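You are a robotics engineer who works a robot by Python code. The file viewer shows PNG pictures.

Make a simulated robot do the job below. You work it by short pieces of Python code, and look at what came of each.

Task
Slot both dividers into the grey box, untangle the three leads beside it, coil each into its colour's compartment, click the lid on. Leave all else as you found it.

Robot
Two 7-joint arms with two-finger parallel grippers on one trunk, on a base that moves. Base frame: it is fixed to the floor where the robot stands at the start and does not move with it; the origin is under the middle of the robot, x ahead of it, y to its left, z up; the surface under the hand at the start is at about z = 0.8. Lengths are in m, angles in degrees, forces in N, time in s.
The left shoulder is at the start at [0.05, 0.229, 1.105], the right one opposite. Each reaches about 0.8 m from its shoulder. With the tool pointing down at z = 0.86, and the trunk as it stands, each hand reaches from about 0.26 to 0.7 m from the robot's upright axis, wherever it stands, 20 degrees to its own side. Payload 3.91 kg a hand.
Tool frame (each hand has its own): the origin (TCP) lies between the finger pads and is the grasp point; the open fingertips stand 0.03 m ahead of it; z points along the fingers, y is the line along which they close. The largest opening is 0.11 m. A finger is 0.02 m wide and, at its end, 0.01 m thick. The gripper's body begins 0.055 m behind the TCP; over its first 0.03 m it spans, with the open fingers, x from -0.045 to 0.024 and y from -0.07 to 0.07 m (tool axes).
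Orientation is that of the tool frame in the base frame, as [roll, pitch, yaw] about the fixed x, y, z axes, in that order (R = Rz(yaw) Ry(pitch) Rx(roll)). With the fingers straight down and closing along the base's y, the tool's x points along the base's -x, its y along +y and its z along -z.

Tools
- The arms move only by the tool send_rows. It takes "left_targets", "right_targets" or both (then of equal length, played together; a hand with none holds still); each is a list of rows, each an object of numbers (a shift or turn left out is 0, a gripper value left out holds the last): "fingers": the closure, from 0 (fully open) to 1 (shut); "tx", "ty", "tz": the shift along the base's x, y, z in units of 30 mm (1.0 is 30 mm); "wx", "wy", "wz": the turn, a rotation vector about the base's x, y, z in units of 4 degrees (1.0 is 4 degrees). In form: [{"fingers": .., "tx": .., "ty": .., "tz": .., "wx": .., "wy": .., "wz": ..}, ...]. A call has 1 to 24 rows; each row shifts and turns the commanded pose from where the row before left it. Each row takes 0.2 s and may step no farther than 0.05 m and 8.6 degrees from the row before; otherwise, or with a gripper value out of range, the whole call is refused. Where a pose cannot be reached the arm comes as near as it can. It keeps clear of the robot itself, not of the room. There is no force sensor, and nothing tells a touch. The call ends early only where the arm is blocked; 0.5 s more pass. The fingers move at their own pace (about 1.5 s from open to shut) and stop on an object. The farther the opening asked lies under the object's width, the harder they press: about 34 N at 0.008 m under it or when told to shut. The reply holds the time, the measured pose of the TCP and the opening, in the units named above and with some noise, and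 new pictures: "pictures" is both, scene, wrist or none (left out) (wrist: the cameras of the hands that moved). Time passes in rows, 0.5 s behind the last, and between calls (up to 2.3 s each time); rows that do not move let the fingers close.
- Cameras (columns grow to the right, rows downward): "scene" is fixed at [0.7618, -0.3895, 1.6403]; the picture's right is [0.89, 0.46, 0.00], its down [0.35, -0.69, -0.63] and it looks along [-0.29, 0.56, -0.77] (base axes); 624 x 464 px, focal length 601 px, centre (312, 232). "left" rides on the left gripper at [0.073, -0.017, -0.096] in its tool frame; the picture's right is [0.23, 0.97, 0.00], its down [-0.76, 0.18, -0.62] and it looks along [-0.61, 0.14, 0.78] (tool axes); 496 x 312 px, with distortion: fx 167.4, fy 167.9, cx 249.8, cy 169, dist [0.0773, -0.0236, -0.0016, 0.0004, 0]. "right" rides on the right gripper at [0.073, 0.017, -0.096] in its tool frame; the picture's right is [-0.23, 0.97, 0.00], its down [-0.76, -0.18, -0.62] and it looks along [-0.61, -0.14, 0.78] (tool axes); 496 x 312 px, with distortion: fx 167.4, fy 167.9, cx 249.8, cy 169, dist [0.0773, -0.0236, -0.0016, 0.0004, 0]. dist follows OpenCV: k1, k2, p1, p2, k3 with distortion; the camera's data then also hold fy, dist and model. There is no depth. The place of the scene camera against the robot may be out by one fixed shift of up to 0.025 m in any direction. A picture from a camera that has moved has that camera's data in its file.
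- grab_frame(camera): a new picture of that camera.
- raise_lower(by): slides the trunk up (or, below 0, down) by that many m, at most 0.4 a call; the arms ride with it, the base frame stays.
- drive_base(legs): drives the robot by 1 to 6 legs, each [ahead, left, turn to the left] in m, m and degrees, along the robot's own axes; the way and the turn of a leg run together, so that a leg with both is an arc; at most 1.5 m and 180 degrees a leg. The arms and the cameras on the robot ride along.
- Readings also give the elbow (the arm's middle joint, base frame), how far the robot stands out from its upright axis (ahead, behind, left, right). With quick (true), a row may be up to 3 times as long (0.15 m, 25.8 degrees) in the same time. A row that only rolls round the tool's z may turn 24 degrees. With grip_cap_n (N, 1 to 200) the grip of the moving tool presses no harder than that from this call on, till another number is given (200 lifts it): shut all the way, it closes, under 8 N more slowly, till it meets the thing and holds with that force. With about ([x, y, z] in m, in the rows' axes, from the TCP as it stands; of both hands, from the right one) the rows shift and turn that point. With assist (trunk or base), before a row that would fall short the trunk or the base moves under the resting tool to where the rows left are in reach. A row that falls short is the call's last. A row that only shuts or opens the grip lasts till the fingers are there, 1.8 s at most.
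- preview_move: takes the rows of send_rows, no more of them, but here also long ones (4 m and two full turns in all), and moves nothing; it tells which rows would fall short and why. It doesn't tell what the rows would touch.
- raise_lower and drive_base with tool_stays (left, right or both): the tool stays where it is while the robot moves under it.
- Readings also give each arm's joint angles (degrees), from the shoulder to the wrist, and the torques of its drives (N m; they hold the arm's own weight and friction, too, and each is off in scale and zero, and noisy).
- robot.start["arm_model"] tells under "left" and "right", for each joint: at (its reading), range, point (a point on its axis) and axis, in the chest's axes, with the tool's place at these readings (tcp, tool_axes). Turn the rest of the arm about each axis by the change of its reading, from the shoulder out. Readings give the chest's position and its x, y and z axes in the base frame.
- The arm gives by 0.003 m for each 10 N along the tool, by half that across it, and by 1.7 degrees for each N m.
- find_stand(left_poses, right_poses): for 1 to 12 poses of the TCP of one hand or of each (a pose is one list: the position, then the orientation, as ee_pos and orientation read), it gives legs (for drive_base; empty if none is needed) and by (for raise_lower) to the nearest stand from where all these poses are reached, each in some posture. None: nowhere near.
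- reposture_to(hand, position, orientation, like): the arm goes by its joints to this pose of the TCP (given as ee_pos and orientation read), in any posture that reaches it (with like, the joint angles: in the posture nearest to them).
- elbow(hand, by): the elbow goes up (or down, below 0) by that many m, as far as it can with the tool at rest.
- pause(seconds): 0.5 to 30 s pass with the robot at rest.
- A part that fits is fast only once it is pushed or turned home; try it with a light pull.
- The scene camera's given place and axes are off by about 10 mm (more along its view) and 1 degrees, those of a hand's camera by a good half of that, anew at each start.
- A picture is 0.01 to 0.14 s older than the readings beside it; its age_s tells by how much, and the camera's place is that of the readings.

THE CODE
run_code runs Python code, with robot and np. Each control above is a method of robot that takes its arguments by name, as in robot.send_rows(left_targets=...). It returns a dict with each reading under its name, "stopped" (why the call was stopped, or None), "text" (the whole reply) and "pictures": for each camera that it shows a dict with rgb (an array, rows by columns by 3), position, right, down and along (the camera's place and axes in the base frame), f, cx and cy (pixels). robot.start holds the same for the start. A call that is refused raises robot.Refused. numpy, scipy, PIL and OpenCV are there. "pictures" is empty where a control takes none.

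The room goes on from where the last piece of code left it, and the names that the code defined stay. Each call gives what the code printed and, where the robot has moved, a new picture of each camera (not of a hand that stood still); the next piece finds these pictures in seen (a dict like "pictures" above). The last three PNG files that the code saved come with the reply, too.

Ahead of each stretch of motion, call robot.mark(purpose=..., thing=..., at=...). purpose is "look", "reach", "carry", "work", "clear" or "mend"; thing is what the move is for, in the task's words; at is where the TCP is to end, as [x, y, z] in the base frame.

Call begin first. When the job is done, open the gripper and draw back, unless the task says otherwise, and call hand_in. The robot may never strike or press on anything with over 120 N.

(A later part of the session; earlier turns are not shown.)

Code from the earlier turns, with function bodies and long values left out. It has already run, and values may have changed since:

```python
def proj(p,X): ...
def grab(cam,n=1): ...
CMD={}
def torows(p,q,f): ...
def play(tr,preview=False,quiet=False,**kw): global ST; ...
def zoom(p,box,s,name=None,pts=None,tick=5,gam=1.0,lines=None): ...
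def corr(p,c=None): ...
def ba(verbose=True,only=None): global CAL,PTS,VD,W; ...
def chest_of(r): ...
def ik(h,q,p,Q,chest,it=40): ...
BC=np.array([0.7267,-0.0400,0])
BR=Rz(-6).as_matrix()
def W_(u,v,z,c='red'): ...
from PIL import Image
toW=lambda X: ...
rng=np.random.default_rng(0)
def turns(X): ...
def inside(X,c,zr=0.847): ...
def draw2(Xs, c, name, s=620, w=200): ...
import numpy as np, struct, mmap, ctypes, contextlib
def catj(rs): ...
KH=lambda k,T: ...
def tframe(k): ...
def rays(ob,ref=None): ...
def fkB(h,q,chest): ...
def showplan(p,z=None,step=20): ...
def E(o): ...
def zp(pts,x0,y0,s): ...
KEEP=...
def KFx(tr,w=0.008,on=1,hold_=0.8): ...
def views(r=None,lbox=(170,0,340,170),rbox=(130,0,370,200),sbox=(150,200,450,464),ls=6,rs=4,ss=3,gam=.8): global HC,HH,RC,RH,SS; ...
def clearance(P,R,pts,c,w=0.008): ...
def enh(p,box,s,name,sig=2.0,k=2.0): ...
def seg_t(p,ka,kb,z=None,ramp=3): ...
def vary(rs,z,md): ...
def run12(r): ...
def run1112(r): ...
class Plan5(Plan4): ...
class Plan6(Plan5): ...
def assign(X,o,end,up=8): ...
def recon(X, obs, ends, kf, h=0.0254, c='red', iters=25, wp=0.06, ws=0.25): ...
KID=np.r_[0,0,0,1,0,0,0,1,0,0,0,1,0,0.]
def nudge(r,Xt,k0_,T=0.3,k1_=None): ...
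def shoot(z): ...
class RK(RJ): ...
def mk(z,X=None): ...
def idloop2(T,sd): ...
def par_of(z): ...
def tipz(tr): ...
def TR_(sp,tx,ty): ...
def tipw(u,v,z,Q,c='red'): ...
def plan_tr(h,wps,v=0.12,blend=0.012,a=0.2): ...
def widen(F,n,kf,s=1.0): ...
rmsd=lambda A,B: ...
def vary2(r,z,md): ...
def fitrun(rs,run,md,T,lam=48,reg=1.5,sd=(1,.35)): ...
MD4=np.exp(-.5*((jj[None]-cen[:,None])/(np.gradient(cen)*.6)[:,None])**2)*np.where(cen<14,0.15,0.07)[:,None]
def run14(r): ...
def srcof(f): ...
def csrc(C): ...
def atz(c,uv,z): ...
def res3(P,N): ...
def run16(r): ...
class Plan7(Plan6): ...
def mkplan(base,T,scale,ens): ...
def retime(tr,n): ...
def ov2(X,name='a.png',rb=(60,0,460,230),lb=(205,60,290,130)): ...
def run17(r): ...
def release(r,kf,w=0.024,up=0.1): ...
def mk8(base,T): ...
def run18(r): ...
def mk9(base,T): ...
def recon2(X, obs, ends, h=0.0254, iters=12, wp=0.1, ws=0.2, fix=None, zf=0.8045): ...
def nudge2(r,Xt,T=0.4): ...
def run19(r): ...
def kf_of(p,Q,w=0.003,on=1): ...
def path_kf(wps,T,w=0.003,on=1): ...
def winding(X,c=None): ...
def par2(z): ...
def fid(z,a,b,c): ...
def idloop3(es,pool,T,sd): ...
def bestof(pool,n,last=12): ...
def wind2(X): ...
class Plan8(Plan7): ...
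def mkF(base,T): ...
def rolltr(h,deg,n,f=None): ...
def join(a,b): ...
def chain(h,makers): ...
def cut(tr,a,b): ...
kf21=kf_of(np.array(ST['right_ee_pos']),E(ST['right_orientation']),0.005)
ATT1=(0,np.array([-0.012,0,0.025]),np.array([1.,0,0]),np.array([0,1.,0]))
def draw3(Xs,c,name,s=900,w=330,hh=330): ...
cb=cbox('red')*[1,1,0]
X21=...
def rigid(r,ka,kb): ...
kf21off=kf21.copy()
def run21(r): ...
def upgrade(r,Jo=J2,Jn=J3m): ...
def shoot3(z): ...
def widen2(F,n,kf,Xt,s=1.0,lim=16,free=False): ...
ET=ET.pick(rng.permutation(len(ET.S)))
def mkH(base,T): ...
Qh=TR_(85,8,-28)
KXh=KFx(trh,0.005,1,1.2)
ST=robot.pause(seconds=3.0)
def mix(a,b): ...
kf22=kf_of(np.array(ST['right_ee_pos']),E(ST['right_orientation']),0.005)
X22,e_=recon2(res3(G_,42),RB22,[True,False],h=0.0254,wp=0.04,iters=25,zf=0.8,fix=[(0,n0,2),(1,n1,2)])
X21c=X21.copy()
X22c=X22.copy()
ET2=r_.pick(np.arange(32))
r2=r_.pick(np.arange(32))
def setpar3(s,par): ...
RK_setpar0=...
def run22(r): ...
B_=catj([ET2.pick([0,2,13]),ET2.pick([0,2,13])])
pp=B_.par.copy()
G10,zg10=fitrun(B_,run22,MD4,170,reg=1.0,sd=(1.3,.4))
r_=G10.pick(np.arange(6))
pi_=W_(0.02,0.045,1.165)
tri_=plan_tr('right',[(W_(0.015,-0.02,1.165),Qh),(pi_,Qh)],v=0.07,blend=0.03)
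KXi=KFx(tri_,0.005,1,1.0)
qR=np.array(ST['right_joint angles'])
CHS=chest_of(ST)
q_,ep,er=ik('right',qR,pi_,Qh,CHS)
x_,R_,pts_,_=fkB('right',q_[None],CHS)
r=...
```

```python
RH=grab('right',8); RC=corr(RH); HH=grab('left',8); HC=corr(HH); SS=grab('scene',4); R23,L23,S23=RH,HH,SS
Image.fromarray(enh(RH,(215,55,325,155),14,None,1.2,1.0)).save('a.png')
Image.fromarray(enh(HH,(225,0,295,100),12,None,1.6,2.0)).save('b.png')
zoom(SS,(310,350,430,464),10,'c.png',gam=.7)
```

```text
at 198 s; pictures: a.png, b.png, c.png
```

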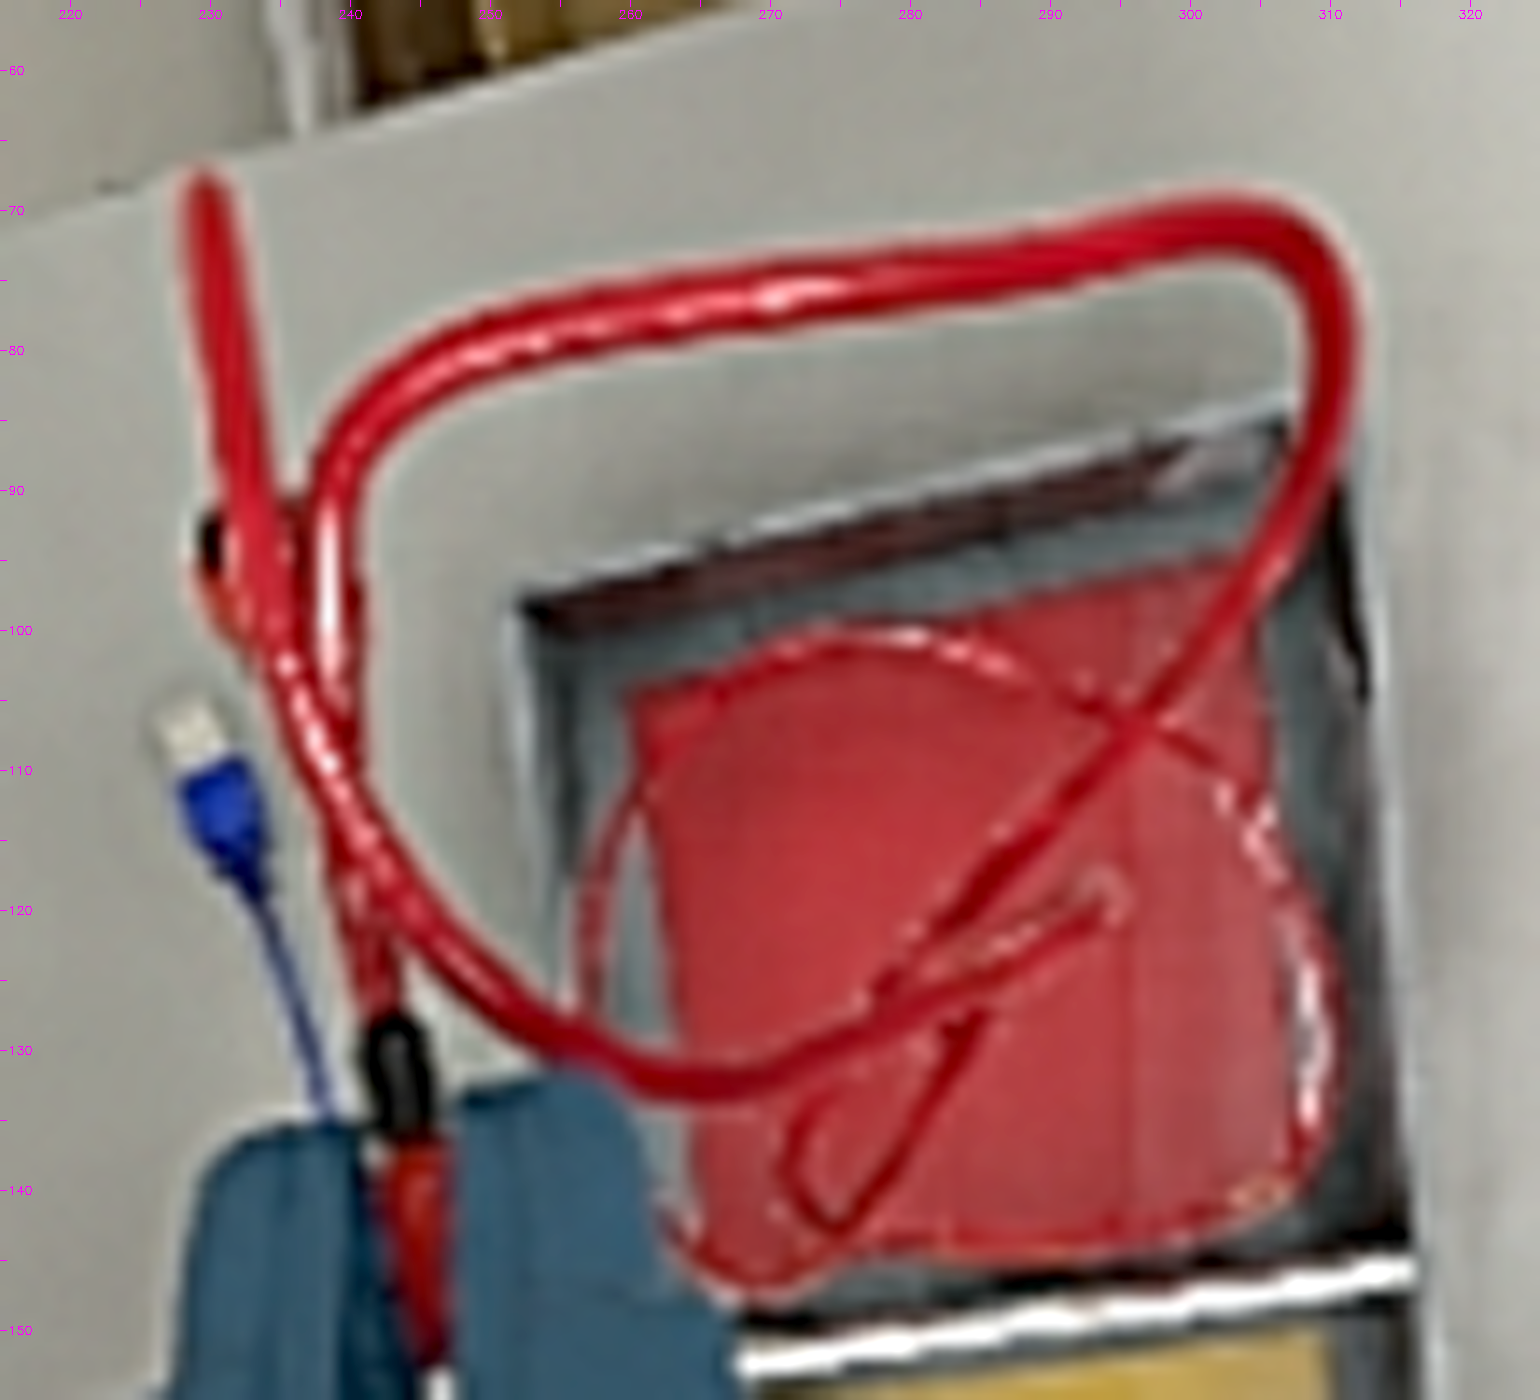

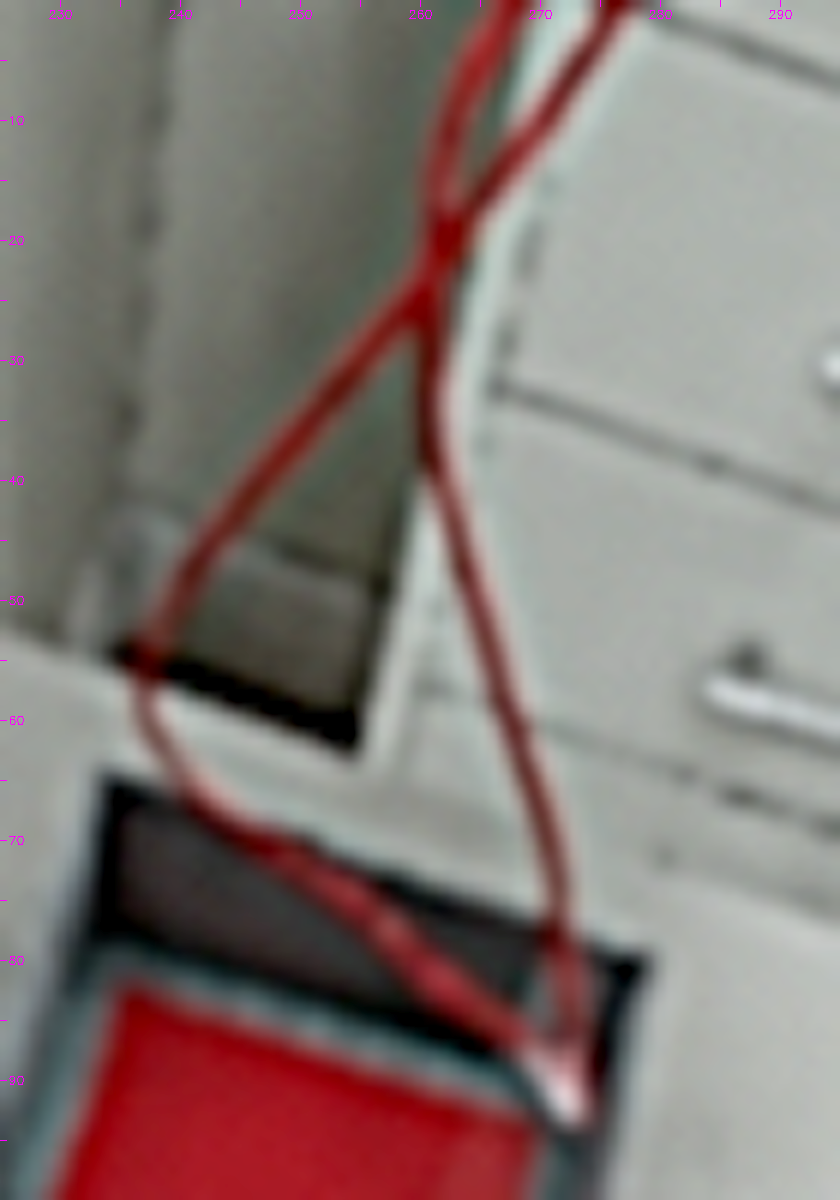

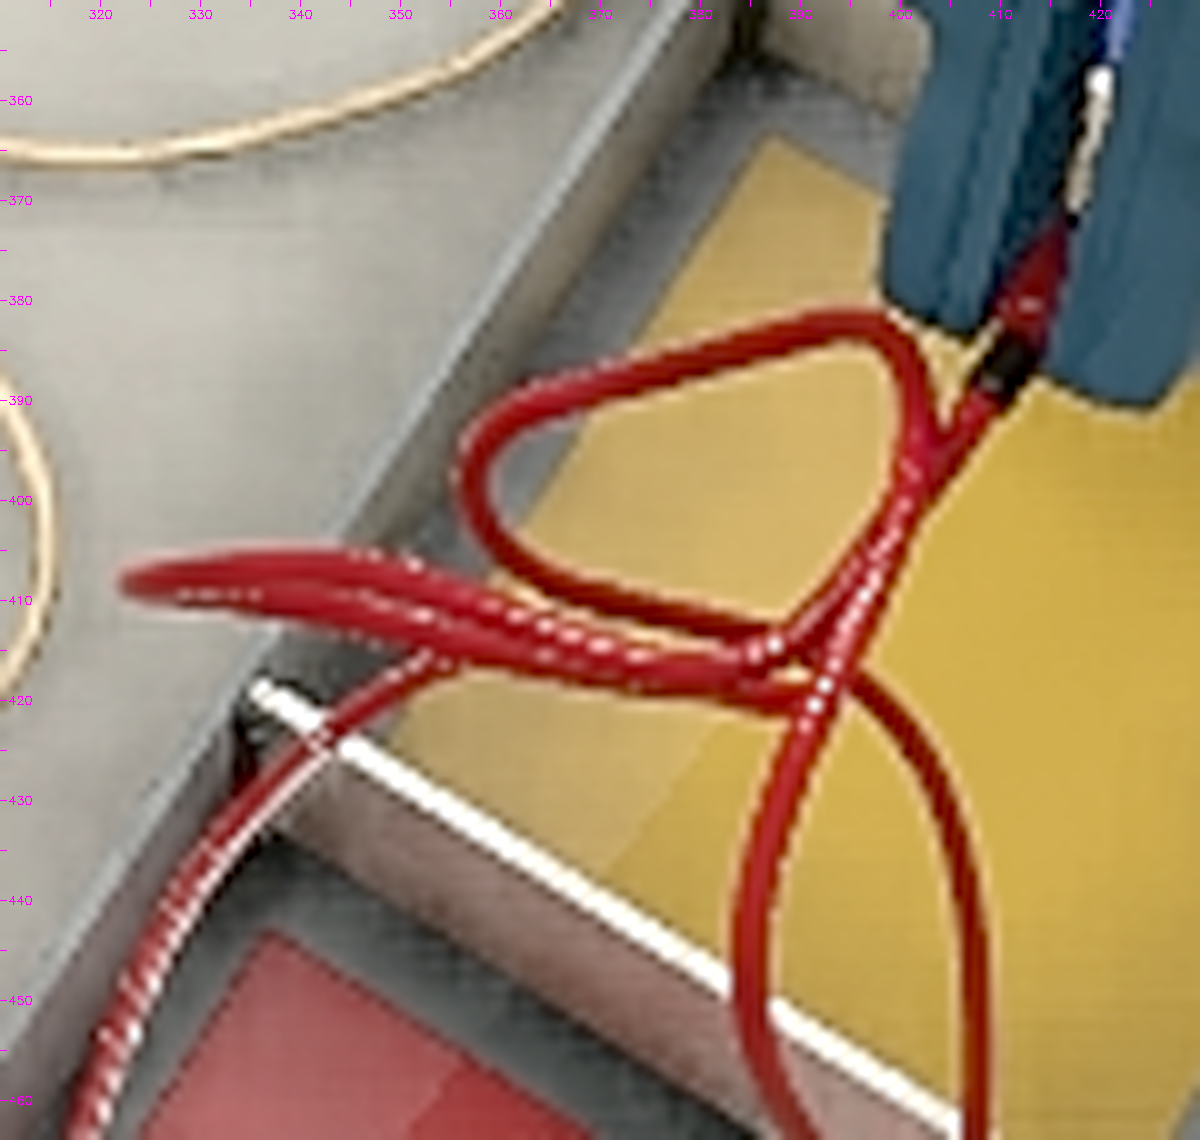

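```python
ptsR=zp([(398,1080),(360,900),(330,700),(325,520),(360,420),(470,350),(640,312),(850,288),(1050,260),(1220,225),(1305,260),(1333,360),(1300,520),(1200,660),(1060,810),(930,940),(830,1080),(790,1160),(830,1225),(950,1243),(1100,1240),(1250,1200),(1310,1130),(1315,990),(1250,820),(1150,725),(1020,668),(880,635),(740,680),(630,810),(590,950),(670,1220),(740,1283),(800,1265),(890,1160),(970,1030),(1090,885),(1080,925),(920,1005),(790,1065),(690,1080),(570,1040),(450,955),(360,835),(290,670),(240,480),(203,190),(215,400),(235,530),(255,660)],215,55,14)
ptsL=zp([(505,10),(455,100),(437,220),(430,370),(450,510),(500,690),(550,860),(575,1020),(565,1100),(480,1015),(360,905),(260,845),(185,790),(147,700),(175,600),(280,455),(400,305),(520,140),(615,10)],225,0,12)
ptsS=zp([(1005,370),(920,490),(850,590),(770,648),(660,660),(520,615),(370,572),(230,570),(130,582),(260,605),(450,640),(640,688),(800,700),(440,660),(320,740),(200,890),(130,1030),(90,1130),(975,1130),(972,950),(930,780),(850,680),(740,637),(600,605),(505,560),(472,480),(530,410),(700,362),(850,325),(910,370),(915,470),(865,590),(815,710),(760,870),(752,1010),(800,1130)],310,350,10)
OB23=[(RC,ptsR),(HC,ptsL),(W['S'],ptsS)]; RB23=rays(OB23)
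kf23=kf_of(np.array(ST['right_ee_pos']),E(ST['right_orientation']),0.005); P_,R_=tframe(kf23); n0=P_+R_@ATT1[1]; n1=n0+R_[:,0]*0.0254
X23,e_=recon2(X22c+(kf23[:3]-kf22[:3]),RB23,[True,False,False],h=0.0254,wp=0.02,iters=25,zf=0.8,fix=[(0,n0,2),(1,n1,1)]); print(e_); print(np.round(X23-cb,3).tolist())
ims=[zoom(RH,(215,55,325,155),6,lines=[proj(RC,toW(X23))]),zoom(HH,(225,0,295,100),6,lines=[proj(HC,toW(X23))]),zoom(SS,(310,350,430,464),5,lines=[proj(W['S'],toW(X23))])]
H_=max(t.shape[0] for t in ims); Image.fromarray(np.hstack([np.pad(t,((0,H_-t.shape[0]),(0,0),(0,0))) for t in ims])).save('a.png')
draw3([X23,X22],'red','b.png',s=700,w=300,hh=330)
def gaps(X,lim=0.012):
    N=len(X)-1; u=np.linspace(0,N,N*10+1); Y=np.c_[[np.interp(u,np.arange(N+1),X[:,k]) for k in range(3)]].T; D=np.linalg.norm(Y[:,None]-Y[None],axis=2)+(np.subtract.outer(u,u)>-4)*9
    from scipy.ndimage import minimum_filter
    return [(round(u[i],1),round(u[j],1),((Y[j]-Y[i])*1000).round(1).tolist()) for i,j in zip(*np.where((D==minimum_filter(D,15))&(D<lim)))]
print(gaps(X23))
```

```text
[1.2 2.5 1.3]
[[0.024, 0.043, 1.14], [0.023, 0.02, 1.151], [0.022, -0.006, 1.152], [0.003, -0.019, 1.142], [-0.017, -0.019, 1.127], [-0.034, -0.021, 1.107], [-0.034, -0.01, 1.085], [-0.021, 0.002, 1.067], [-0.004, 0.014, 1.051], [0.011, 0.027, 1.035], [0.011, 0.039, 1.013], [-0.001, 0.045, 0.991], [-0.017, 0.048, 0.971], [-0.033, 0.047, 0.95], [-0.045, 0.038, 0.93], [-0.05, 0.023, 0.911], [-0.051, 0.008, 0.89], [-0.05, -0.005, 0.868], [-0.038, -0.023, 0.855], [-0.02, -0.04, 0.849], [0.003, -0.051, 0.849], [0.027, -0.049, 0.858], [0.043, -0.037, 0.873], [0.05, -0.022, 0.892], [0.052, -0.007, 0.913], [0.051, 0.008, 0.933], [0.046, 0.024, 0.952], [0.037, 0.038, 0.972], [0.028, 0.044, 0.995], [0.016, 0.043, 1.017], [0.003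, 0.032, 1.036], [-0.01, 0.019, 1.053], [-0.018, 0.013, 1.076], [-0.013, 0.017, 1.1], [0.0, 0.023, 1.121], [0.014, 0.02, 1.142], [0.024, 0.002, 1.156], [0.027, -0.021, 1.146], [0.034, -0.035, 1.126], [0.042, -0.036, 1.102], [0.048, -0.035, 1.077], [0.056, -0.032, 1.053], [0.063, -0.03, 1.029]]
[(np.float64(1.5), np.float64(35.7), [-1.7, 0.3, 0.5]), (np.float64(7.9), np.float64(31.0), [-4.4, 6.1, 0.0]), (np.float64(9.6), np.float64(29.4), [-0.2, 4.5, 2.9])]
at 198 s; pictures: a.png, b.png
```

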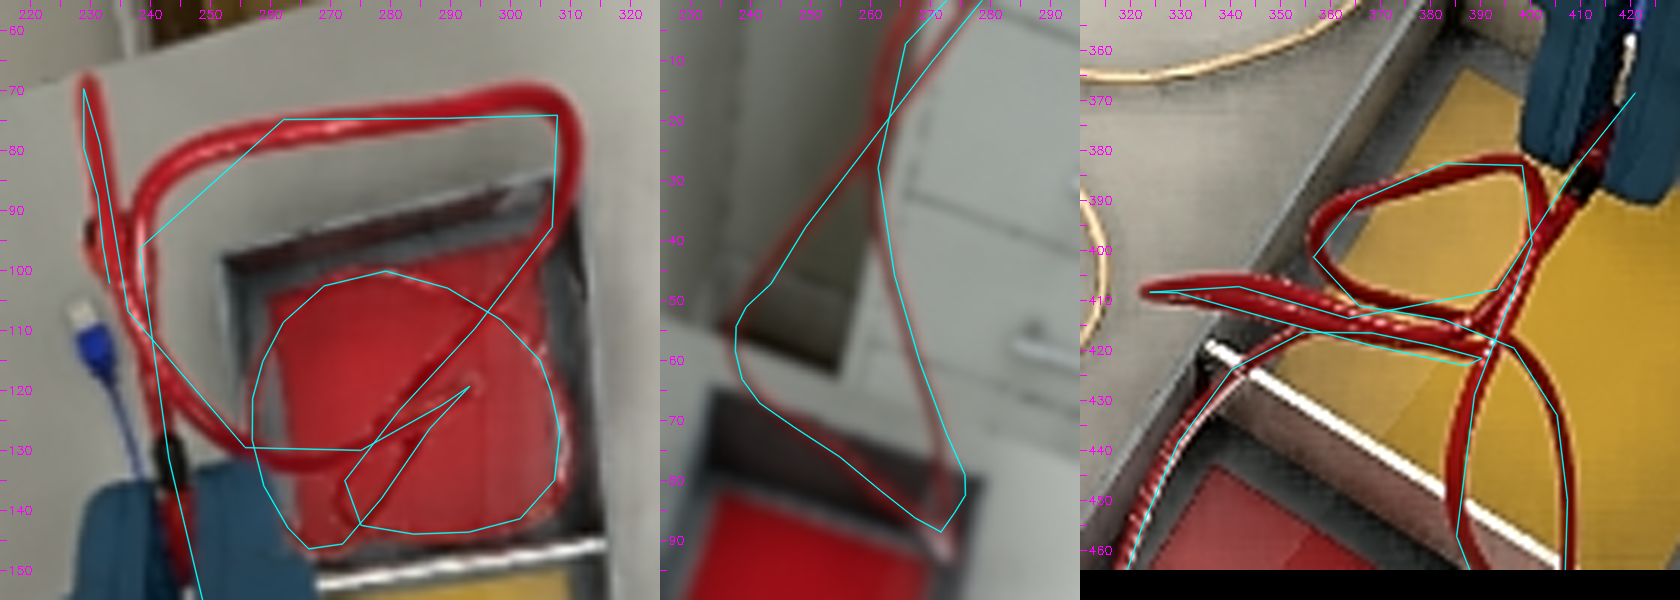

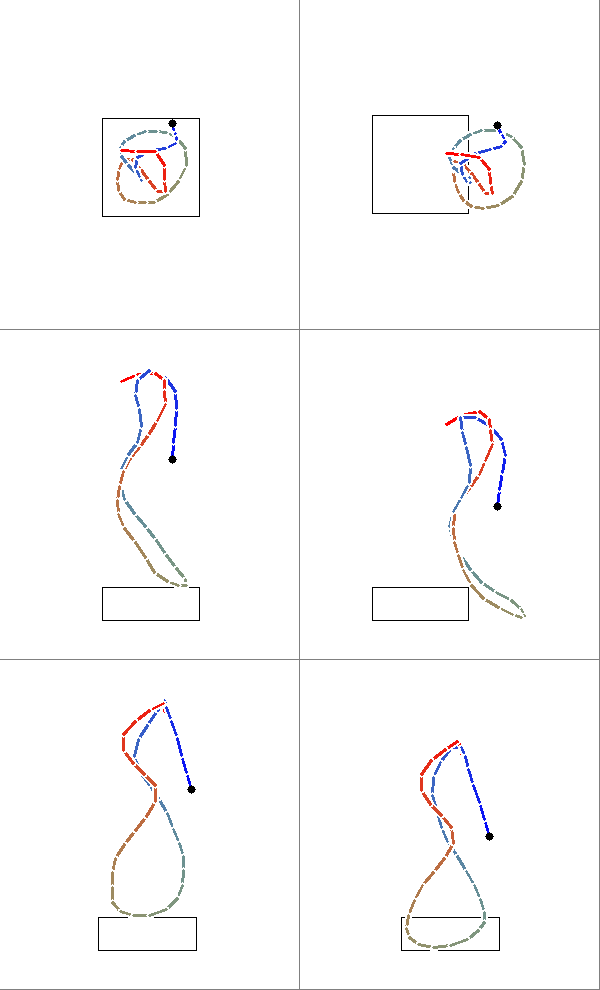

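```python
X23c=X23.copy(); X23c[35,2]+=0.003; X23c[36,2]+=0.005; X23c[35:37,0]-=0.002; X23c[37,2]+=0.002; print(gaps(X23c))
X22d=X23c-(kf23[:3]-kf22[:3]); wgt=np.clip(1-abs(np.arange(43)-19.5)/14,0,1)[:,None]; X22d=X22d+(X22-X22d)*np.minimum(1,wgt*2); print(gaps(X22d))
# bring the models from the state on the table to this one, the loop held down as it was
def carry22(r):
    nudge(r,X21c,kf21,.1); r.run(KH(kf21,.3)); r.n('pm1')[:]=0; r.n('pm1')[:,21:24]=1; r.n('pp1')[:]=r.n('x'); x0=r.n('x').copy(); n=len(KXh)-1
    for a in range(0,n,4):
        r.n('pp1')[:]=x0+min(1,a/70)*(X22d-X21c); r.run(KXh[a:a+5],KH(KID,.05*(len(KXh[a:a+5])-1)))
    r.free(1)
B_=ET2.pick(np.arange(32)); pp=B_.par.copy(); pp[:,9]=1.5; B_.setpar(pp); carry22(B_); print(rmsd(B_.X,X22d).round())
B_=B_.pick(np.argsort(rmsd(B_.X,X22d))[:6]); nudge(B_,X22d,kf22,.5)
def run23(r):
    nudge(r,X22d,kf22,.1); r.run(KH(kf22,.8)); sc=[np.minimum(rmsd(r.X,X22d),70)]; r.run(KXi); sc.append(np.minimum(rmsd(r.X,X23c),120)); nudge(r,X23c,kf23,.2); r.run(KH(kf23,1.2)); sc.append(np.minimum(rmsd(r.X,X23c),120)); return np.array(sc).T,np.array([1,1,1.5])
G11,zg11=fitrun(B_,run23,MD4,150,reg=1.0,sd=(1.2,.35))
draw3([X23c]+list(G11.X[:6]),'red','b.png',s=700,w=280,hh=330)
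```

```text
[(np.float64(2.0), np.float64(36.4), [1.6, -1.2, 4.2]), (np.float64(7.9), np.float64(31.0), [-4.4, 6.1, 0.0]), (np.float64(9.6), np.float64(29.4), [-0.2, 4.5, 2.9])]
[(np.float64(2.0), np.float64(36.4), [1.6, -1.2, 4.2]), (np.float64(7.8), np.float64(31.0), [-2.6, 6.4, -0.2]), (np.float64(10.1), np.float64(28.8), [0.5, 3.1, 0.4])]
[49. 44. 43. 49. 47. 50. 52. 49. 50. 48. 49. 49. 51. 42. 50. 50. 42. 47. 36. 38. 39. 49. 50. 50. 49. 40. 40. 49. 50. 50. 34. 48.]
iterations 60
8.0 [6. 9. 5.] [0.652 0.019 1.207 0.009 0.163 0.129 1.052] 2.1
6.9 [5. 8. 4.] [0.326 0.018 0.924 0.007 0.249 0.474 1.041] 1.1
9.1 [ 8. 11.  7.] [0.327 0.017 0.717 0.006 0.471 0.63  1.148] -1.4
8.8 [ 7. 11.  6.] [0.368 0.014 0.699 0.006 0.398 0.475 1.426] -1.3
8.4 [ 7. 10.  5.] [0.303 0.017 0.746 0.005 0.407 0.431 1.097] -1.4
9.5 [ 8. 11.  6.] [0.387 0.021 0.625 0.008 0.39  0.609 1.078] -1.6
at 198 s; pictures: b.png
```

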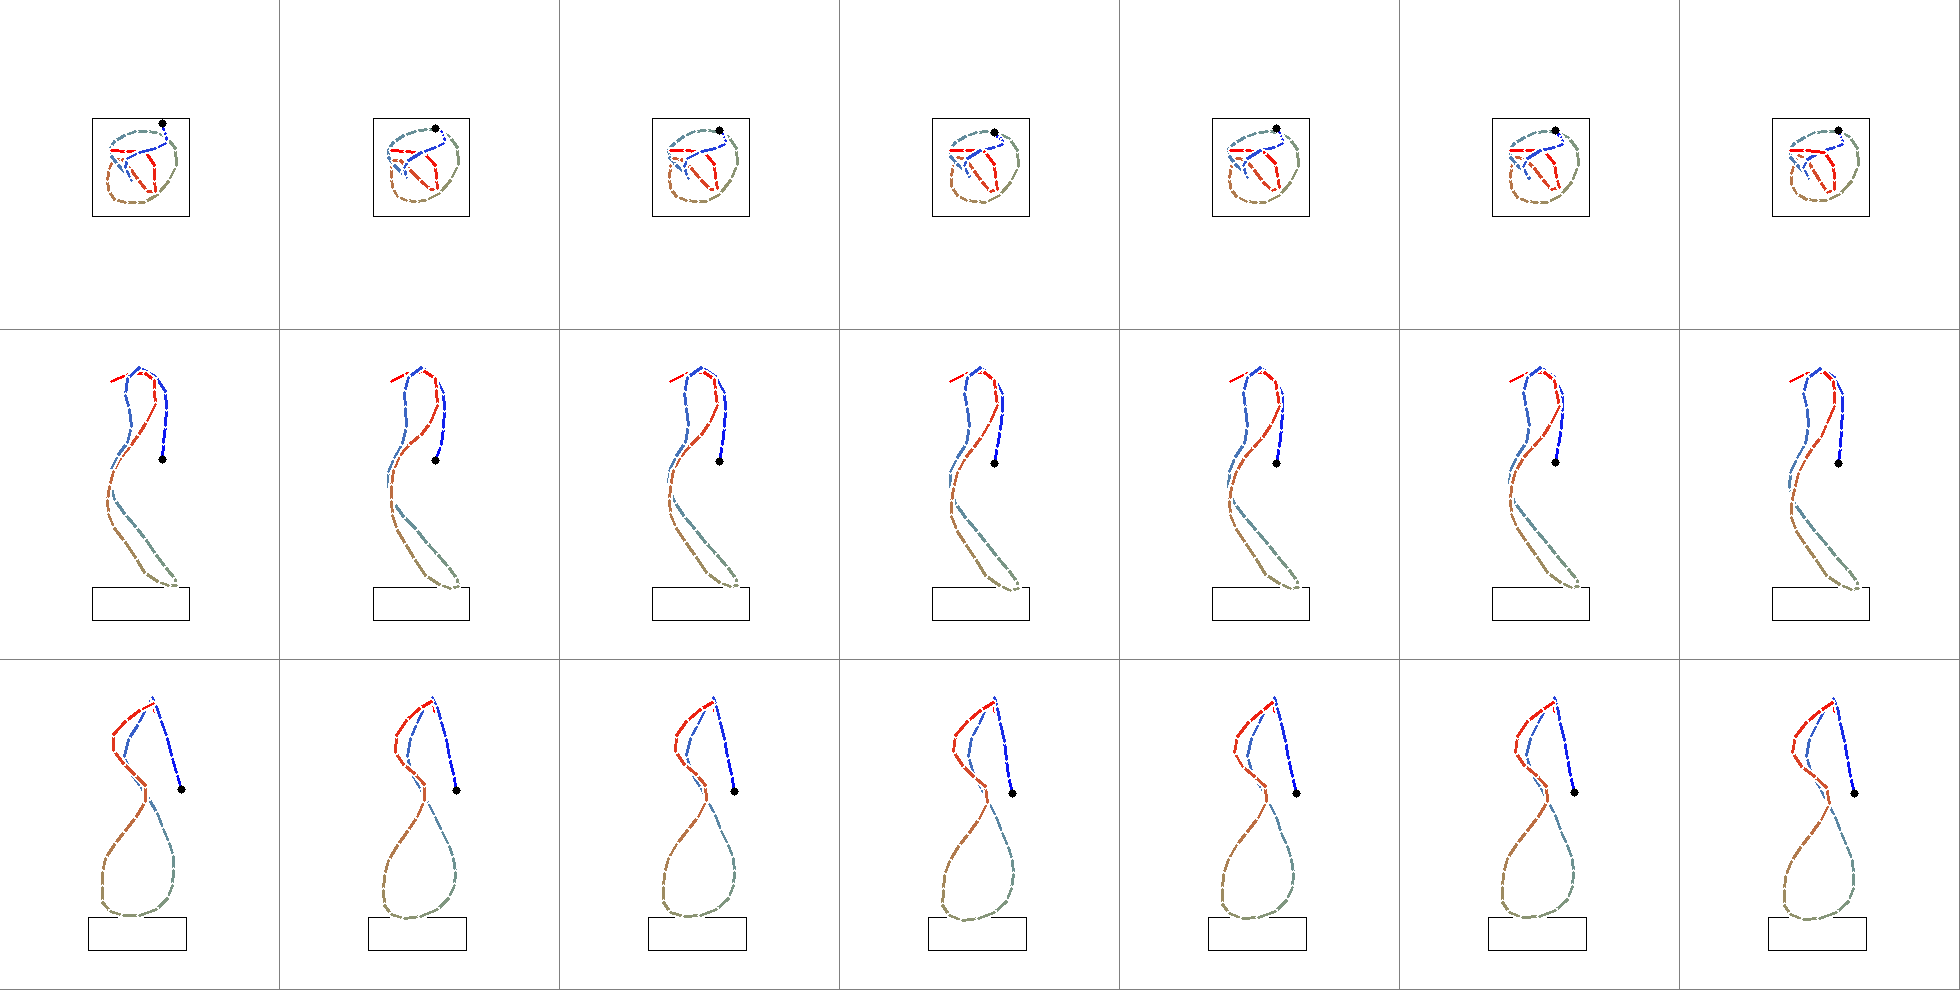

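```python
EU=widen2(G11,30,kf23,X23c,0.8,lim=18); pp=EU.par.copy(); pp[:,8]=rng.uniform(.45,1.2,len(pp)); pp[:,10]=rng.uniform(4,11,len(pp)); EU.setpar(pp)
qR=np.array(ST['right_joint angles']); CHS=chest_of(ST); print(qR)
def mkH(base,T,ens):
    p=Plan8(ens,'red','right',qR,np.array(base,float),T,np.array([.03,.03,.02,8,14,10,25]),True); p.sched=[(7,0)]; p.wi=0.3; p.keep=KEEP; p.other=None; p.wn=0.15; p.tmin=1.8; p.wtt=.5; p.wmin=2.0; p.ww=.7; p.mask=np.ones(43); p.zend=0.9; p.wtab=0.1
    x,R_,_,_=fkB('right',qR[None],CHS); p.dP=CMD['right'][0]-x[0]; return p
J3,J5,J6,J7=qR[[2,4,5,6]]
def cnd(d7,vs,us=(0.01,)*5): return [[u_,v_,z_,-118,92,j6,J7+d7*t_] for u_,v_,z_,j6,t_ in zip(us,vs,(1.10,1.04,.98,.92,.86),(-90,-80,-70,-62,-58),(.1,.3,.55,.8,1))]
PS_=[mkH(b_,8.0,EU) for b_ in (cnd(0,(.03,.0,-.04,-.04,0)),cnd(-110,(.03,.0,-.02,-.02,0)),cnd(150,(.03,.0,-.02,-.02,0)))]
for p in PS_:
    p.opt(180,lam=64,sub=2,sd=(1.1,.4)); showplan(p); X=p.S[-1,0]; print((~inside(X,'red')).sum(1),turns(X).round(1),winding(X).round(1))
draw2(np.array([p.S[-1,0][:9] for p in PS_]),'red','a.png',s=900,w=220)
```

```text
kept 30 [6. 4. 6. 6. 6. 7. 9. 6. 7. 8. 6. 8. 7. 6. 7. 6. 7. 6. 6. 5. 9. 6. 6. 7. 6. 4. 7. 7. 6. 7.]
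[ 109.2    0.8 -112.8   61.9   95.3  -98.9  -35.8]
it 70 med 1.99 | mean: 1.54 arm 0.27 [ 0 12  0  2  2  0  5  0  5  0  2  5 15 10  4  3] [2.5 2.4 1.5 1.4 1.4 1.5 2.5 2.5 1.4 1.6]
0 [0.02  0.045 1.165] [ 85.   8. -28.] [ 109.    1. -113.   62.   95.  -99.  -36.]
20 [-0.003  0.032  1.132] [ 77.  13. -47.] [ 109.   -6. -124.   68.   90. -103.  -19.]
40 [0.003 0.039 1.074] [ 77.  34. -55.] [ 101.  -10. -130.   73.   70. -103.   -2.]
60 [0.039 0.08  0.991] [ 87.  51. -33.] [  84.   -4. -120.   72.   38.  -90.   -2.]
80 [0.078 0.026 0.943] [ 86.  44. -27.] [  81.    4. -120.   66.   40.  -74.   -5.]
100 [ 0.073 -0.035  0.936] [ 72.  27. -26.] [  88.    8. -128.   65.   65.  -66.   -4.]
120 [ 0.013 -0.03   0.922] [ 59.  11. -22.] [  91.    9. -131.   71.   84.  -66.    2.]
140 [-0.022 -0.001  0.879] [ 45.   4. -15.] [  87.    8. -130.   69.   90.  -62.   14.]
160 [-0.029  0.021  0.841] [ 34.   4. -10.] [  81.    6. -129.   64.   90.  -57.   24.]
clear -0.0 at 160 lim [0. 0. 0. 0. 0. 0. 0.]
[ 0 12  0  2  2  0  5  0  5  0  2  5 15 10  4  3  7 12  1  3  0  2  3  0  3  7  3  0  4  5] [2.5 2.4 1.5 1.4 1.4 1.5 2.5 2.5 1.4 1.6 1.5 1.5 2.5 2.6 2.5 2.6 2.3 2.4 2.5 2.7 1.5 2.6 1.5 1.5 2.5 2.6 2.5 1.6 2.5 2.5] [1.7 2.6 1.7 1.7 1.7 1.7 1.9 2.7 1.7 1.1 1.8 1.7 1.3 2.8 2.6 2.8 1.6 2.5 2.7 2.7 1.8 2.8 1.8 1.7 2.1 2.7 2.6 1.1 2.7 2.6]
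it 71 med 1.51 | mean: 1.17 arm 0.31 [ 0  0  0  0  0  0  0  0  0  0  0  0  0 10  2  5] [1.5 1.4 1.4 1.4 1.4 1.5 1.5 1.4 1.5 1.5]
0 [0.02  0.045 1.165] [ 85.   8. -28.] [ 109.    1. -113.   62.   95.  -99.  -36.]
20 [-0.03  -0.007  1.126] [ 86.  13. -40.] [ 110.    8. -119.   85.   88. -101.  -21.]
40 [-0.086 -0.025  1.064] [105.  28. -42.] [ 104.   12. -122.  107.   70. -103.  -16.]
60 [-0.084  0.068  0.993] [137.  39. -27.] [  88.    5. -117.  101.   49.  -99.  -38.]
80 [-0.029  0.111  0.944] [156.  36. -19.] [  83.   -1. -118.   82.   49.  -83.  -64.]
100 [0.033 0.067 0.923] [160.  30. -14.] [  85.    4. -121.   71.   58.  -65.  -81.]
120 [ 0.019 -0.003  0.882] [160.  21. -12.] [  81.   15. -120.   74.   62.  -60.  -90.]
140 [ 0.008 -0.031  0.856] [155.   6. -11.] [  75.   15. -113.   62.   76.  -65. -105.]
160 [ 0.002 -0.019  0.848] [151.  -6.  -5.] [  72.   11. -107.   48.   90.  -70. -117.]
clear 0.007 at 140 lim [0. 0. 0. 0. 0. 0. 0.]
[ 0  0  0  0  0  0  0  0  0  0  0  0  0 10  2  5  5  0  0  0  0  6  0  0  0  0  0  0  0  0] [1.5 1.4 1.4 1.4 1.4 1.5 1.5 1.4 1.5 1.5 1.4 1.4 1.4 1.3 1.4 2.5 2.5 1.4 1.4 1.4 1.4 2.5 1.4 1.4 1.5 1.5 1.4 1.6 1.4 1.4] [2.7 2.5 1.7 2.6 2.6 1.5 2.5 2.6 1.5 2.2 2.6 2.6 2.6 1.3 1.6 2.6 2.7 2.6 2.5 2.7 1.7 2.7 2.6 1.4 2.6 1.7 2.6 2.2 1.7 2.6]
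it 70 med 2.10 | mean: 1.81 arm 0.31 [20 16 15  2  0  2  0  0 18  0  0  0  1  3  3  0] [1.4 1.4 1.3 1.4 1.4 1.4 1.4 1.4 0.3 1.4]
0 [0.02  0.045 1.165] [ 85.   8. -28.] [ 109.    1. -113.   62.   95.  -99.  -36.]
20 [-0.027  0.081  1.129] [ 83.  16. -44.] [ 111.  -11. -124.   69.   95. -101.  -20.]
40 [-0.02   0.088  1.068] [ 86.  36. -49.] [ 105.  -17. -133.   74.   79.  -97.   -4.]
60 [0.051 0.055 0.974] [ 93.  48. -30.] [  87.   -2. -127.   73.   44.  -81.   -3.]
80 [ 0.067 -0.034  0.936] [ 80.  37. -18.] [  79.   20. -111.   77.   39.  -68.   -6.]
100 [ 0.047 -0.068  0.961] [64. 24. -6.] [  80.   33. -102.   83.   59.  -64.   -9.]
120 [ 0.004 -0.055  0.93 ] [61. 10. -4.] [  82.   30. -108.   81.   75.  -65.   -9.]
140 [-0.025 -0.027  0.881] [61.  5. -9.] [  82.   20. -119.   76.   80.  -62.   -4.]
160 [-0.034 -0.006  0.851] [ 62.   7. -11.] [  82.   13. -126.   73.   80.  -59.    1.]
clear 0.004 at 160 lim [0. 1. 0. 0. 0. 0. 0.]
[20 16 15  2  0  2  0  0 18  0  0  0  1  3  3  0 17  2  0  0  2  2  1  3  0 12 12  0  1  2] [1.4 1.4 1.3 1.4 1.4 1.4 1.4 1.4 0.3 1.4 1.4 1.4 1.4 1.4 1.4 1.4 1.4 1.4 1.4 1.4 1.4 1.4 1.4 1.4 1.4 1.4 1.4 1.5 1.4 1.4] [ 1.3  2.3  2.3  1.5  1.5  1.4  2.4  1.5  1.3  1.4  1.5  1.5  2.5  2.5  1.5  1.5 -0.2  1.5  2.5  1.4  1.5  1.4  1.5  1.4  2.5  2.7  1.3  1.2  1.4  1.5]
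at 198 s; pictures: a.png
```

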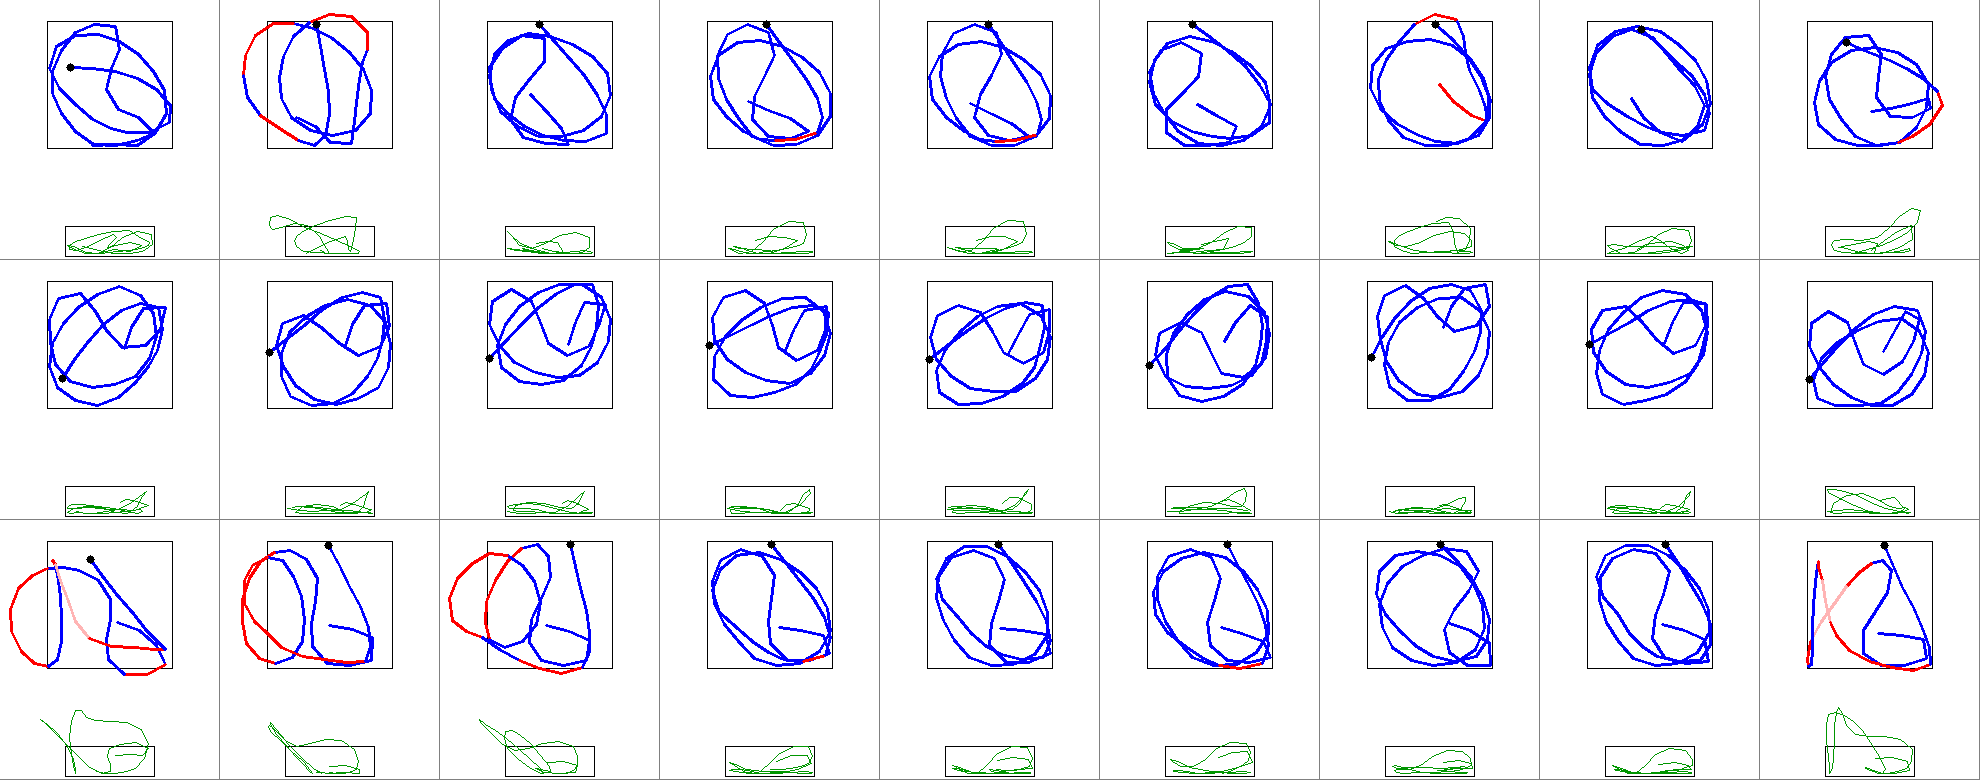

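```python
PS2=[]
for p0_ in PS_[:2]:
    p=mkH(p0_.knots(p0_.es.m[None])[0],9.0,EU); p.wmin=2.3; p.tmin=2.2; p.wtt=.6; PS2.append(p)
    p.opt(270,lam=64,sub=4,sd=(.7,.25)); showplan(p); X=p.S[-1,0]; print((~inside(X,'red')).sum(1),turns(X).round(1),winding(X).round(1))
draw2(np.array([p.S[-1,0][:9] for p in PS2]+[PS2[1].S[k,0][:9] for k in (2,4)]),'red','a.png',s=800,w=220)
```

```text
it 55 med 1.33 | mean: 1.00 arm 0.30 [ 0  6 11  1  0  0  6  0  0  2  2  0  4  0  0  0] [2.6 2.5 1.5 2.5 2.5 2.4 2.5 2.5 2.4 2.5]
0 [0.02  0.045 1.165] [ 85.   8. -28.] [ 109.    1. -113.   62.   95.  -99.  -36.]
20 [0.001 0.026 1.137] [ 72.  10. -43.] [ 109.   -3. -122.   67.   92. -103.  -17.]
40 [0.01  0.008 1.091] [ 56.  21. -61.] [ 101.   -9. -131.   66.   77. -107.    6.]
60 [0.049 0.02  1.012] [ 49.  41. -66.] [  81.  -13. -131.   49.   47. -104.   18.]
80 [0.067 0.003 0.948] [ 57.  57. -56.] [  71.   -7. -127.   49.   24.  -95.   23.]
100 [ 0.059 -0.013  0.936] [ 68.  52. -32.] [  80.    8. -125.   74.   29.  -81.   22.]
120 [ 0.003 -0.012  0.922] [ 72.  27. -21.] [  89.   13. -127.   84.   58.  -69.   11.]
140 [-0.036  0.016  0.898] [ 62.   5. -13.] [  90.    9. -130.   76.   90.  -61.    1.]
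160 [-0.037  0.033  0.87 ] [42. -1. -2.] [  85.   10. -128.   69.  101.  -54.    9.]
180 [-0.031  0.026  0.845] [26. -1.  3.] [  81.   12. -125.   66.  100.  -50.   20.]
clear 0.005 at 164 lim [0. 0. 0. 0. 0. 0. 0.]
[ 0  6 11  1  0  0  6  0  0  2  2  0  4  0  0  0  1  0  2  0  1  0  0  0  0  1  1  1  0  2] [2.6 2.5 1.5 2.5 2.5 2.4 2.5 2.5 2.4 2.5 2.5 2.4 1.6 2.5 2.5 2.5 2.5 2.5 2.5 2.5 2.5 2.5 2.5 1.3 2.5 2.5 2.4 2.5 2.4 2.5] [2.7 2.6 0.9 2.7 2.6 1.6 2.5 2.7 2.6 2.6 2.6 1.6 2.2 2.6 1.7 2.6 2.6 2.6 2.7 2.6 1.6 2.7 2.7 1.6 2.7 2.7 2.6 2.7 2.6 2.6]
it 50 med 1.64 | mean: 1.24 arm 0.27 [0 1 1 0 0 0 0 1 0 0 0 0 0 0 0 0] [1.4 1.4 1.4 1.4 1.4 1.4 1.4 1.4 1.5 1.4]
0 [0.02  0.045 1.165] [ 85.   8. -28.] [ 109.    1. -113.   62.   95.  -99.  -36.]
20 [-0.025  0.014  1.128] [ 92.   8. -31.] [ 111.    8. -117.   81.   95.  -96.  -32.]
40 [-0.087 -0.012  1.069] [106.  12. -37.] [ 109.   10. -123.   99.   89.  -94.  -28.]
60 [-0.086  0.042  1.007] [126.  27. -37.] [ 100.   -2. -127.   96.   74.  -92.  -32.]
80 [-0.055  0.106  0.957] [147.  36. -26.] [  92.   -8. -128.   85.   61.  -84.  -48.]
100 [0.001 0.082 0.929] [164.  33. -16.] [  88.    2. -125.   79.   57.  -69.  -74.]
120 [0.026 0.031 0.908] [180.  30. -14.] [  83.   10. -121.   76.   53.  -65. -100.]
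140 [ 0.016 -0.006  0.88 ] [187.  22. -19.] [  76.   14. -115.   72.   55.  -70. -117.]
160 [ 0.002 -0.026  0.854] [174.   5. -15.] [  73.   14. -109.   61.   71.  -70. -123.]
180 [-0.    -0.023  0.846] [159.  -4.  -4.] [  71.   14. -106.   52.   87.  -69. -123.]
clear 0.006 at 180 lim [0. 0. 0. 0. 0. 0. 0.]
[0 1 1 0 0 0 0 1 0 0 0 0 0 0 0 0 3 0 0 0 0 2 1 1 0 0 4 0 0 0] [1.4 1.4 1.4 1.4 1.4 1.4 1.4 1.4 1.5 1.4 1.4 1.4 1.4 1.3 1.5 1.4 1.4 1.4 1.4 1.4 1.4 1.5 1.4 1.4 1.4 1.4 1.4 1.5 1.5 1.4] [2.6 2.6 2.7 2.6 2.6 2.6 2.6 2.7 2.1 2.8 2.6 2.7 2.6 2.6 2.7 1.7 1.8 2.6 2.6 2.7 2.7 1.9 1.7 2.6 2.6 2.7 2.7 2.2 1.8 2.7]
at 198 s; pictures: a.png
```

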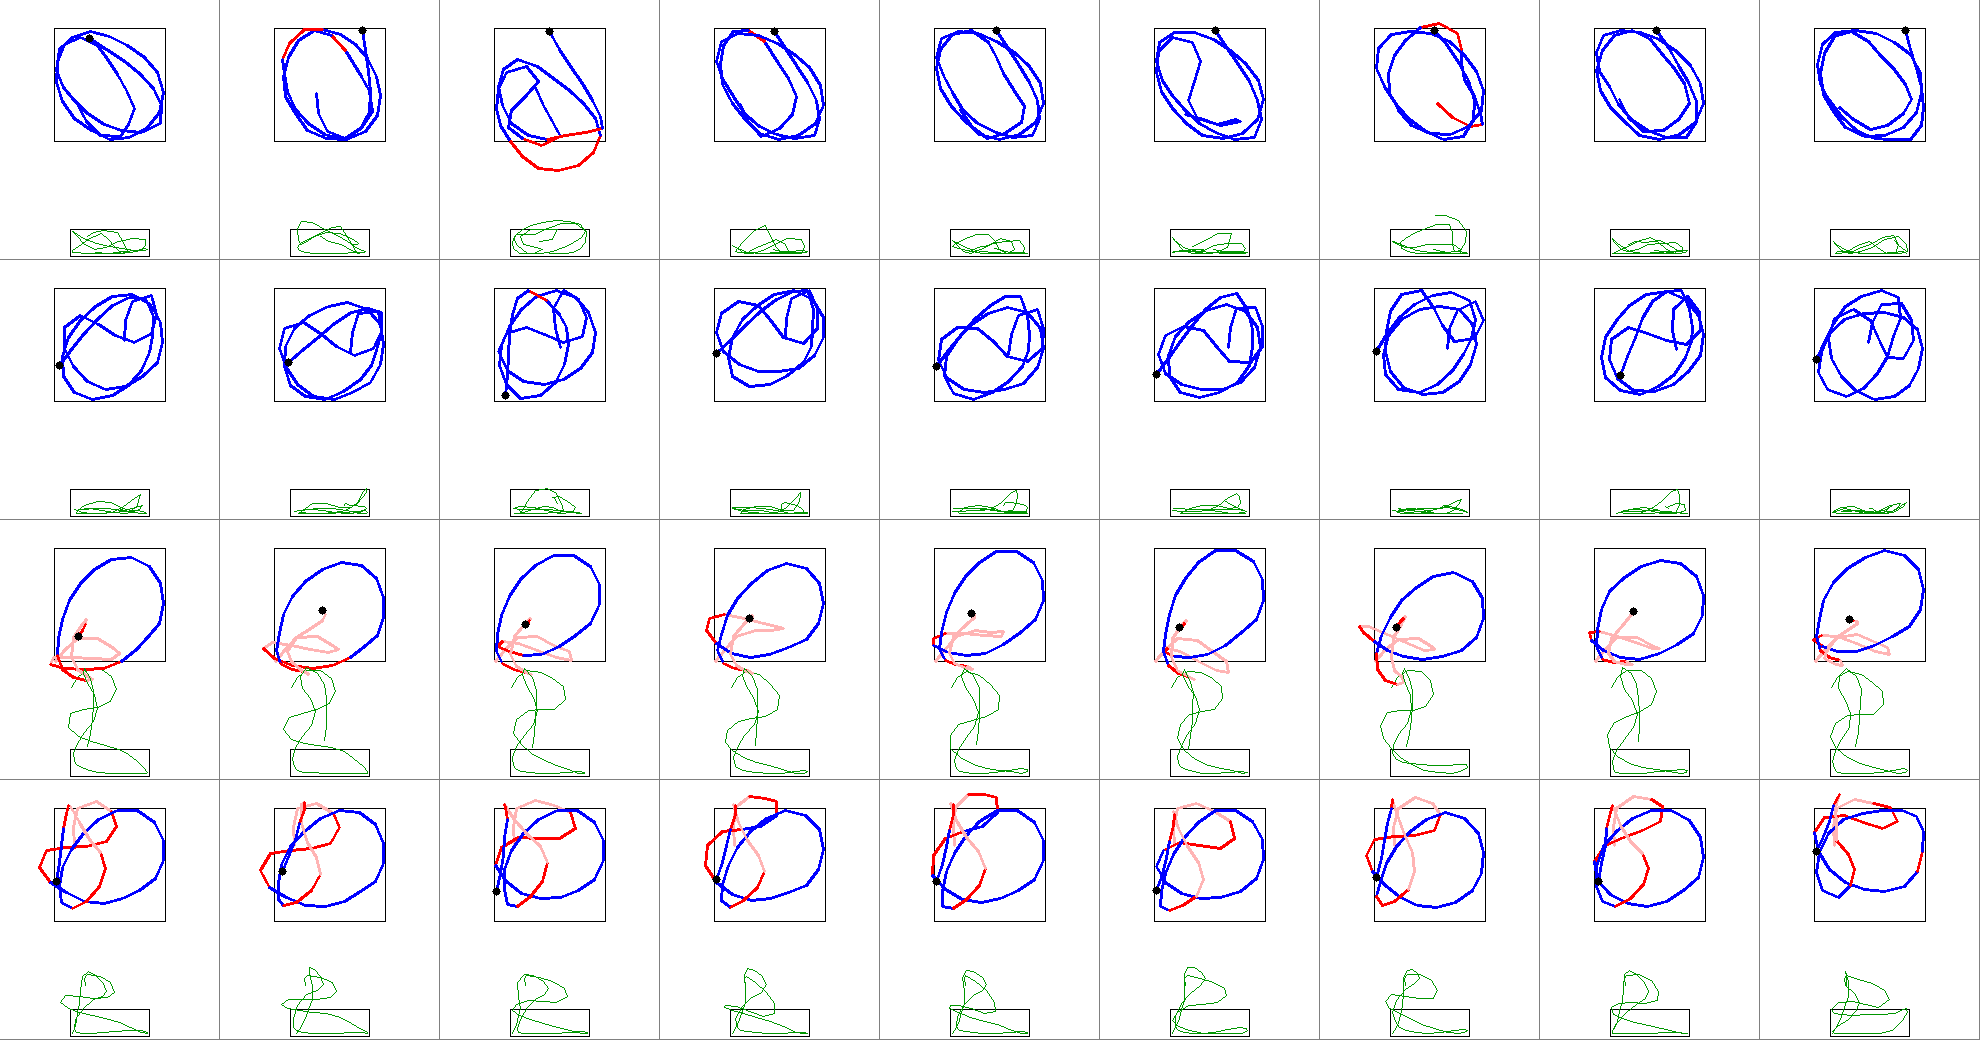

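```python
pK=PS2[0]; trk=seg_t(pK,0,84); print(len(trk[0])-1); KXk=KFx(trk,0.005,1,0.8)
r=robot.preview_move(right_targets=torows(*trk)); print(r['text'])
EUk=EU.pick(np.arange(30)); EUk.run(KXk); draw3(list(EUk.X[:7]),'red','c.png',s=800,w=280,hh=260)
if 'every row' in r['text']:
    robot.mark(purpose='mend',thing='red lead: lower the coil back into its compartment',at=[float(a) for a in trk[0][-1]])
    r=play({'right':trk})
    views(lbox=(180,0,330,150),rbox=(130,0,430,200),sbox=(250,330,460,464),ls=6,rs=3,ss=6)
```

```text
23
every row is in reach
t 203.5 stopped None
right [0.781, -0.1888, 0.9441] [-102.7, -16.5, -133.9] open 0.0044 err mm [-0.3  0.6  2.9] deg [-0.  -0.5  0. ]
   J [71.7, -4.3, -126.9, 53.2, 23.6, -92.3, 24.0] T [12.61, -2.18, 4.04, -3.5, -1.25, -0.7, -0.03] elb [0.5073, -0.2336, 1.1739]
at 204 s; pictures: scene, right, c.png, a.png, b.png
```

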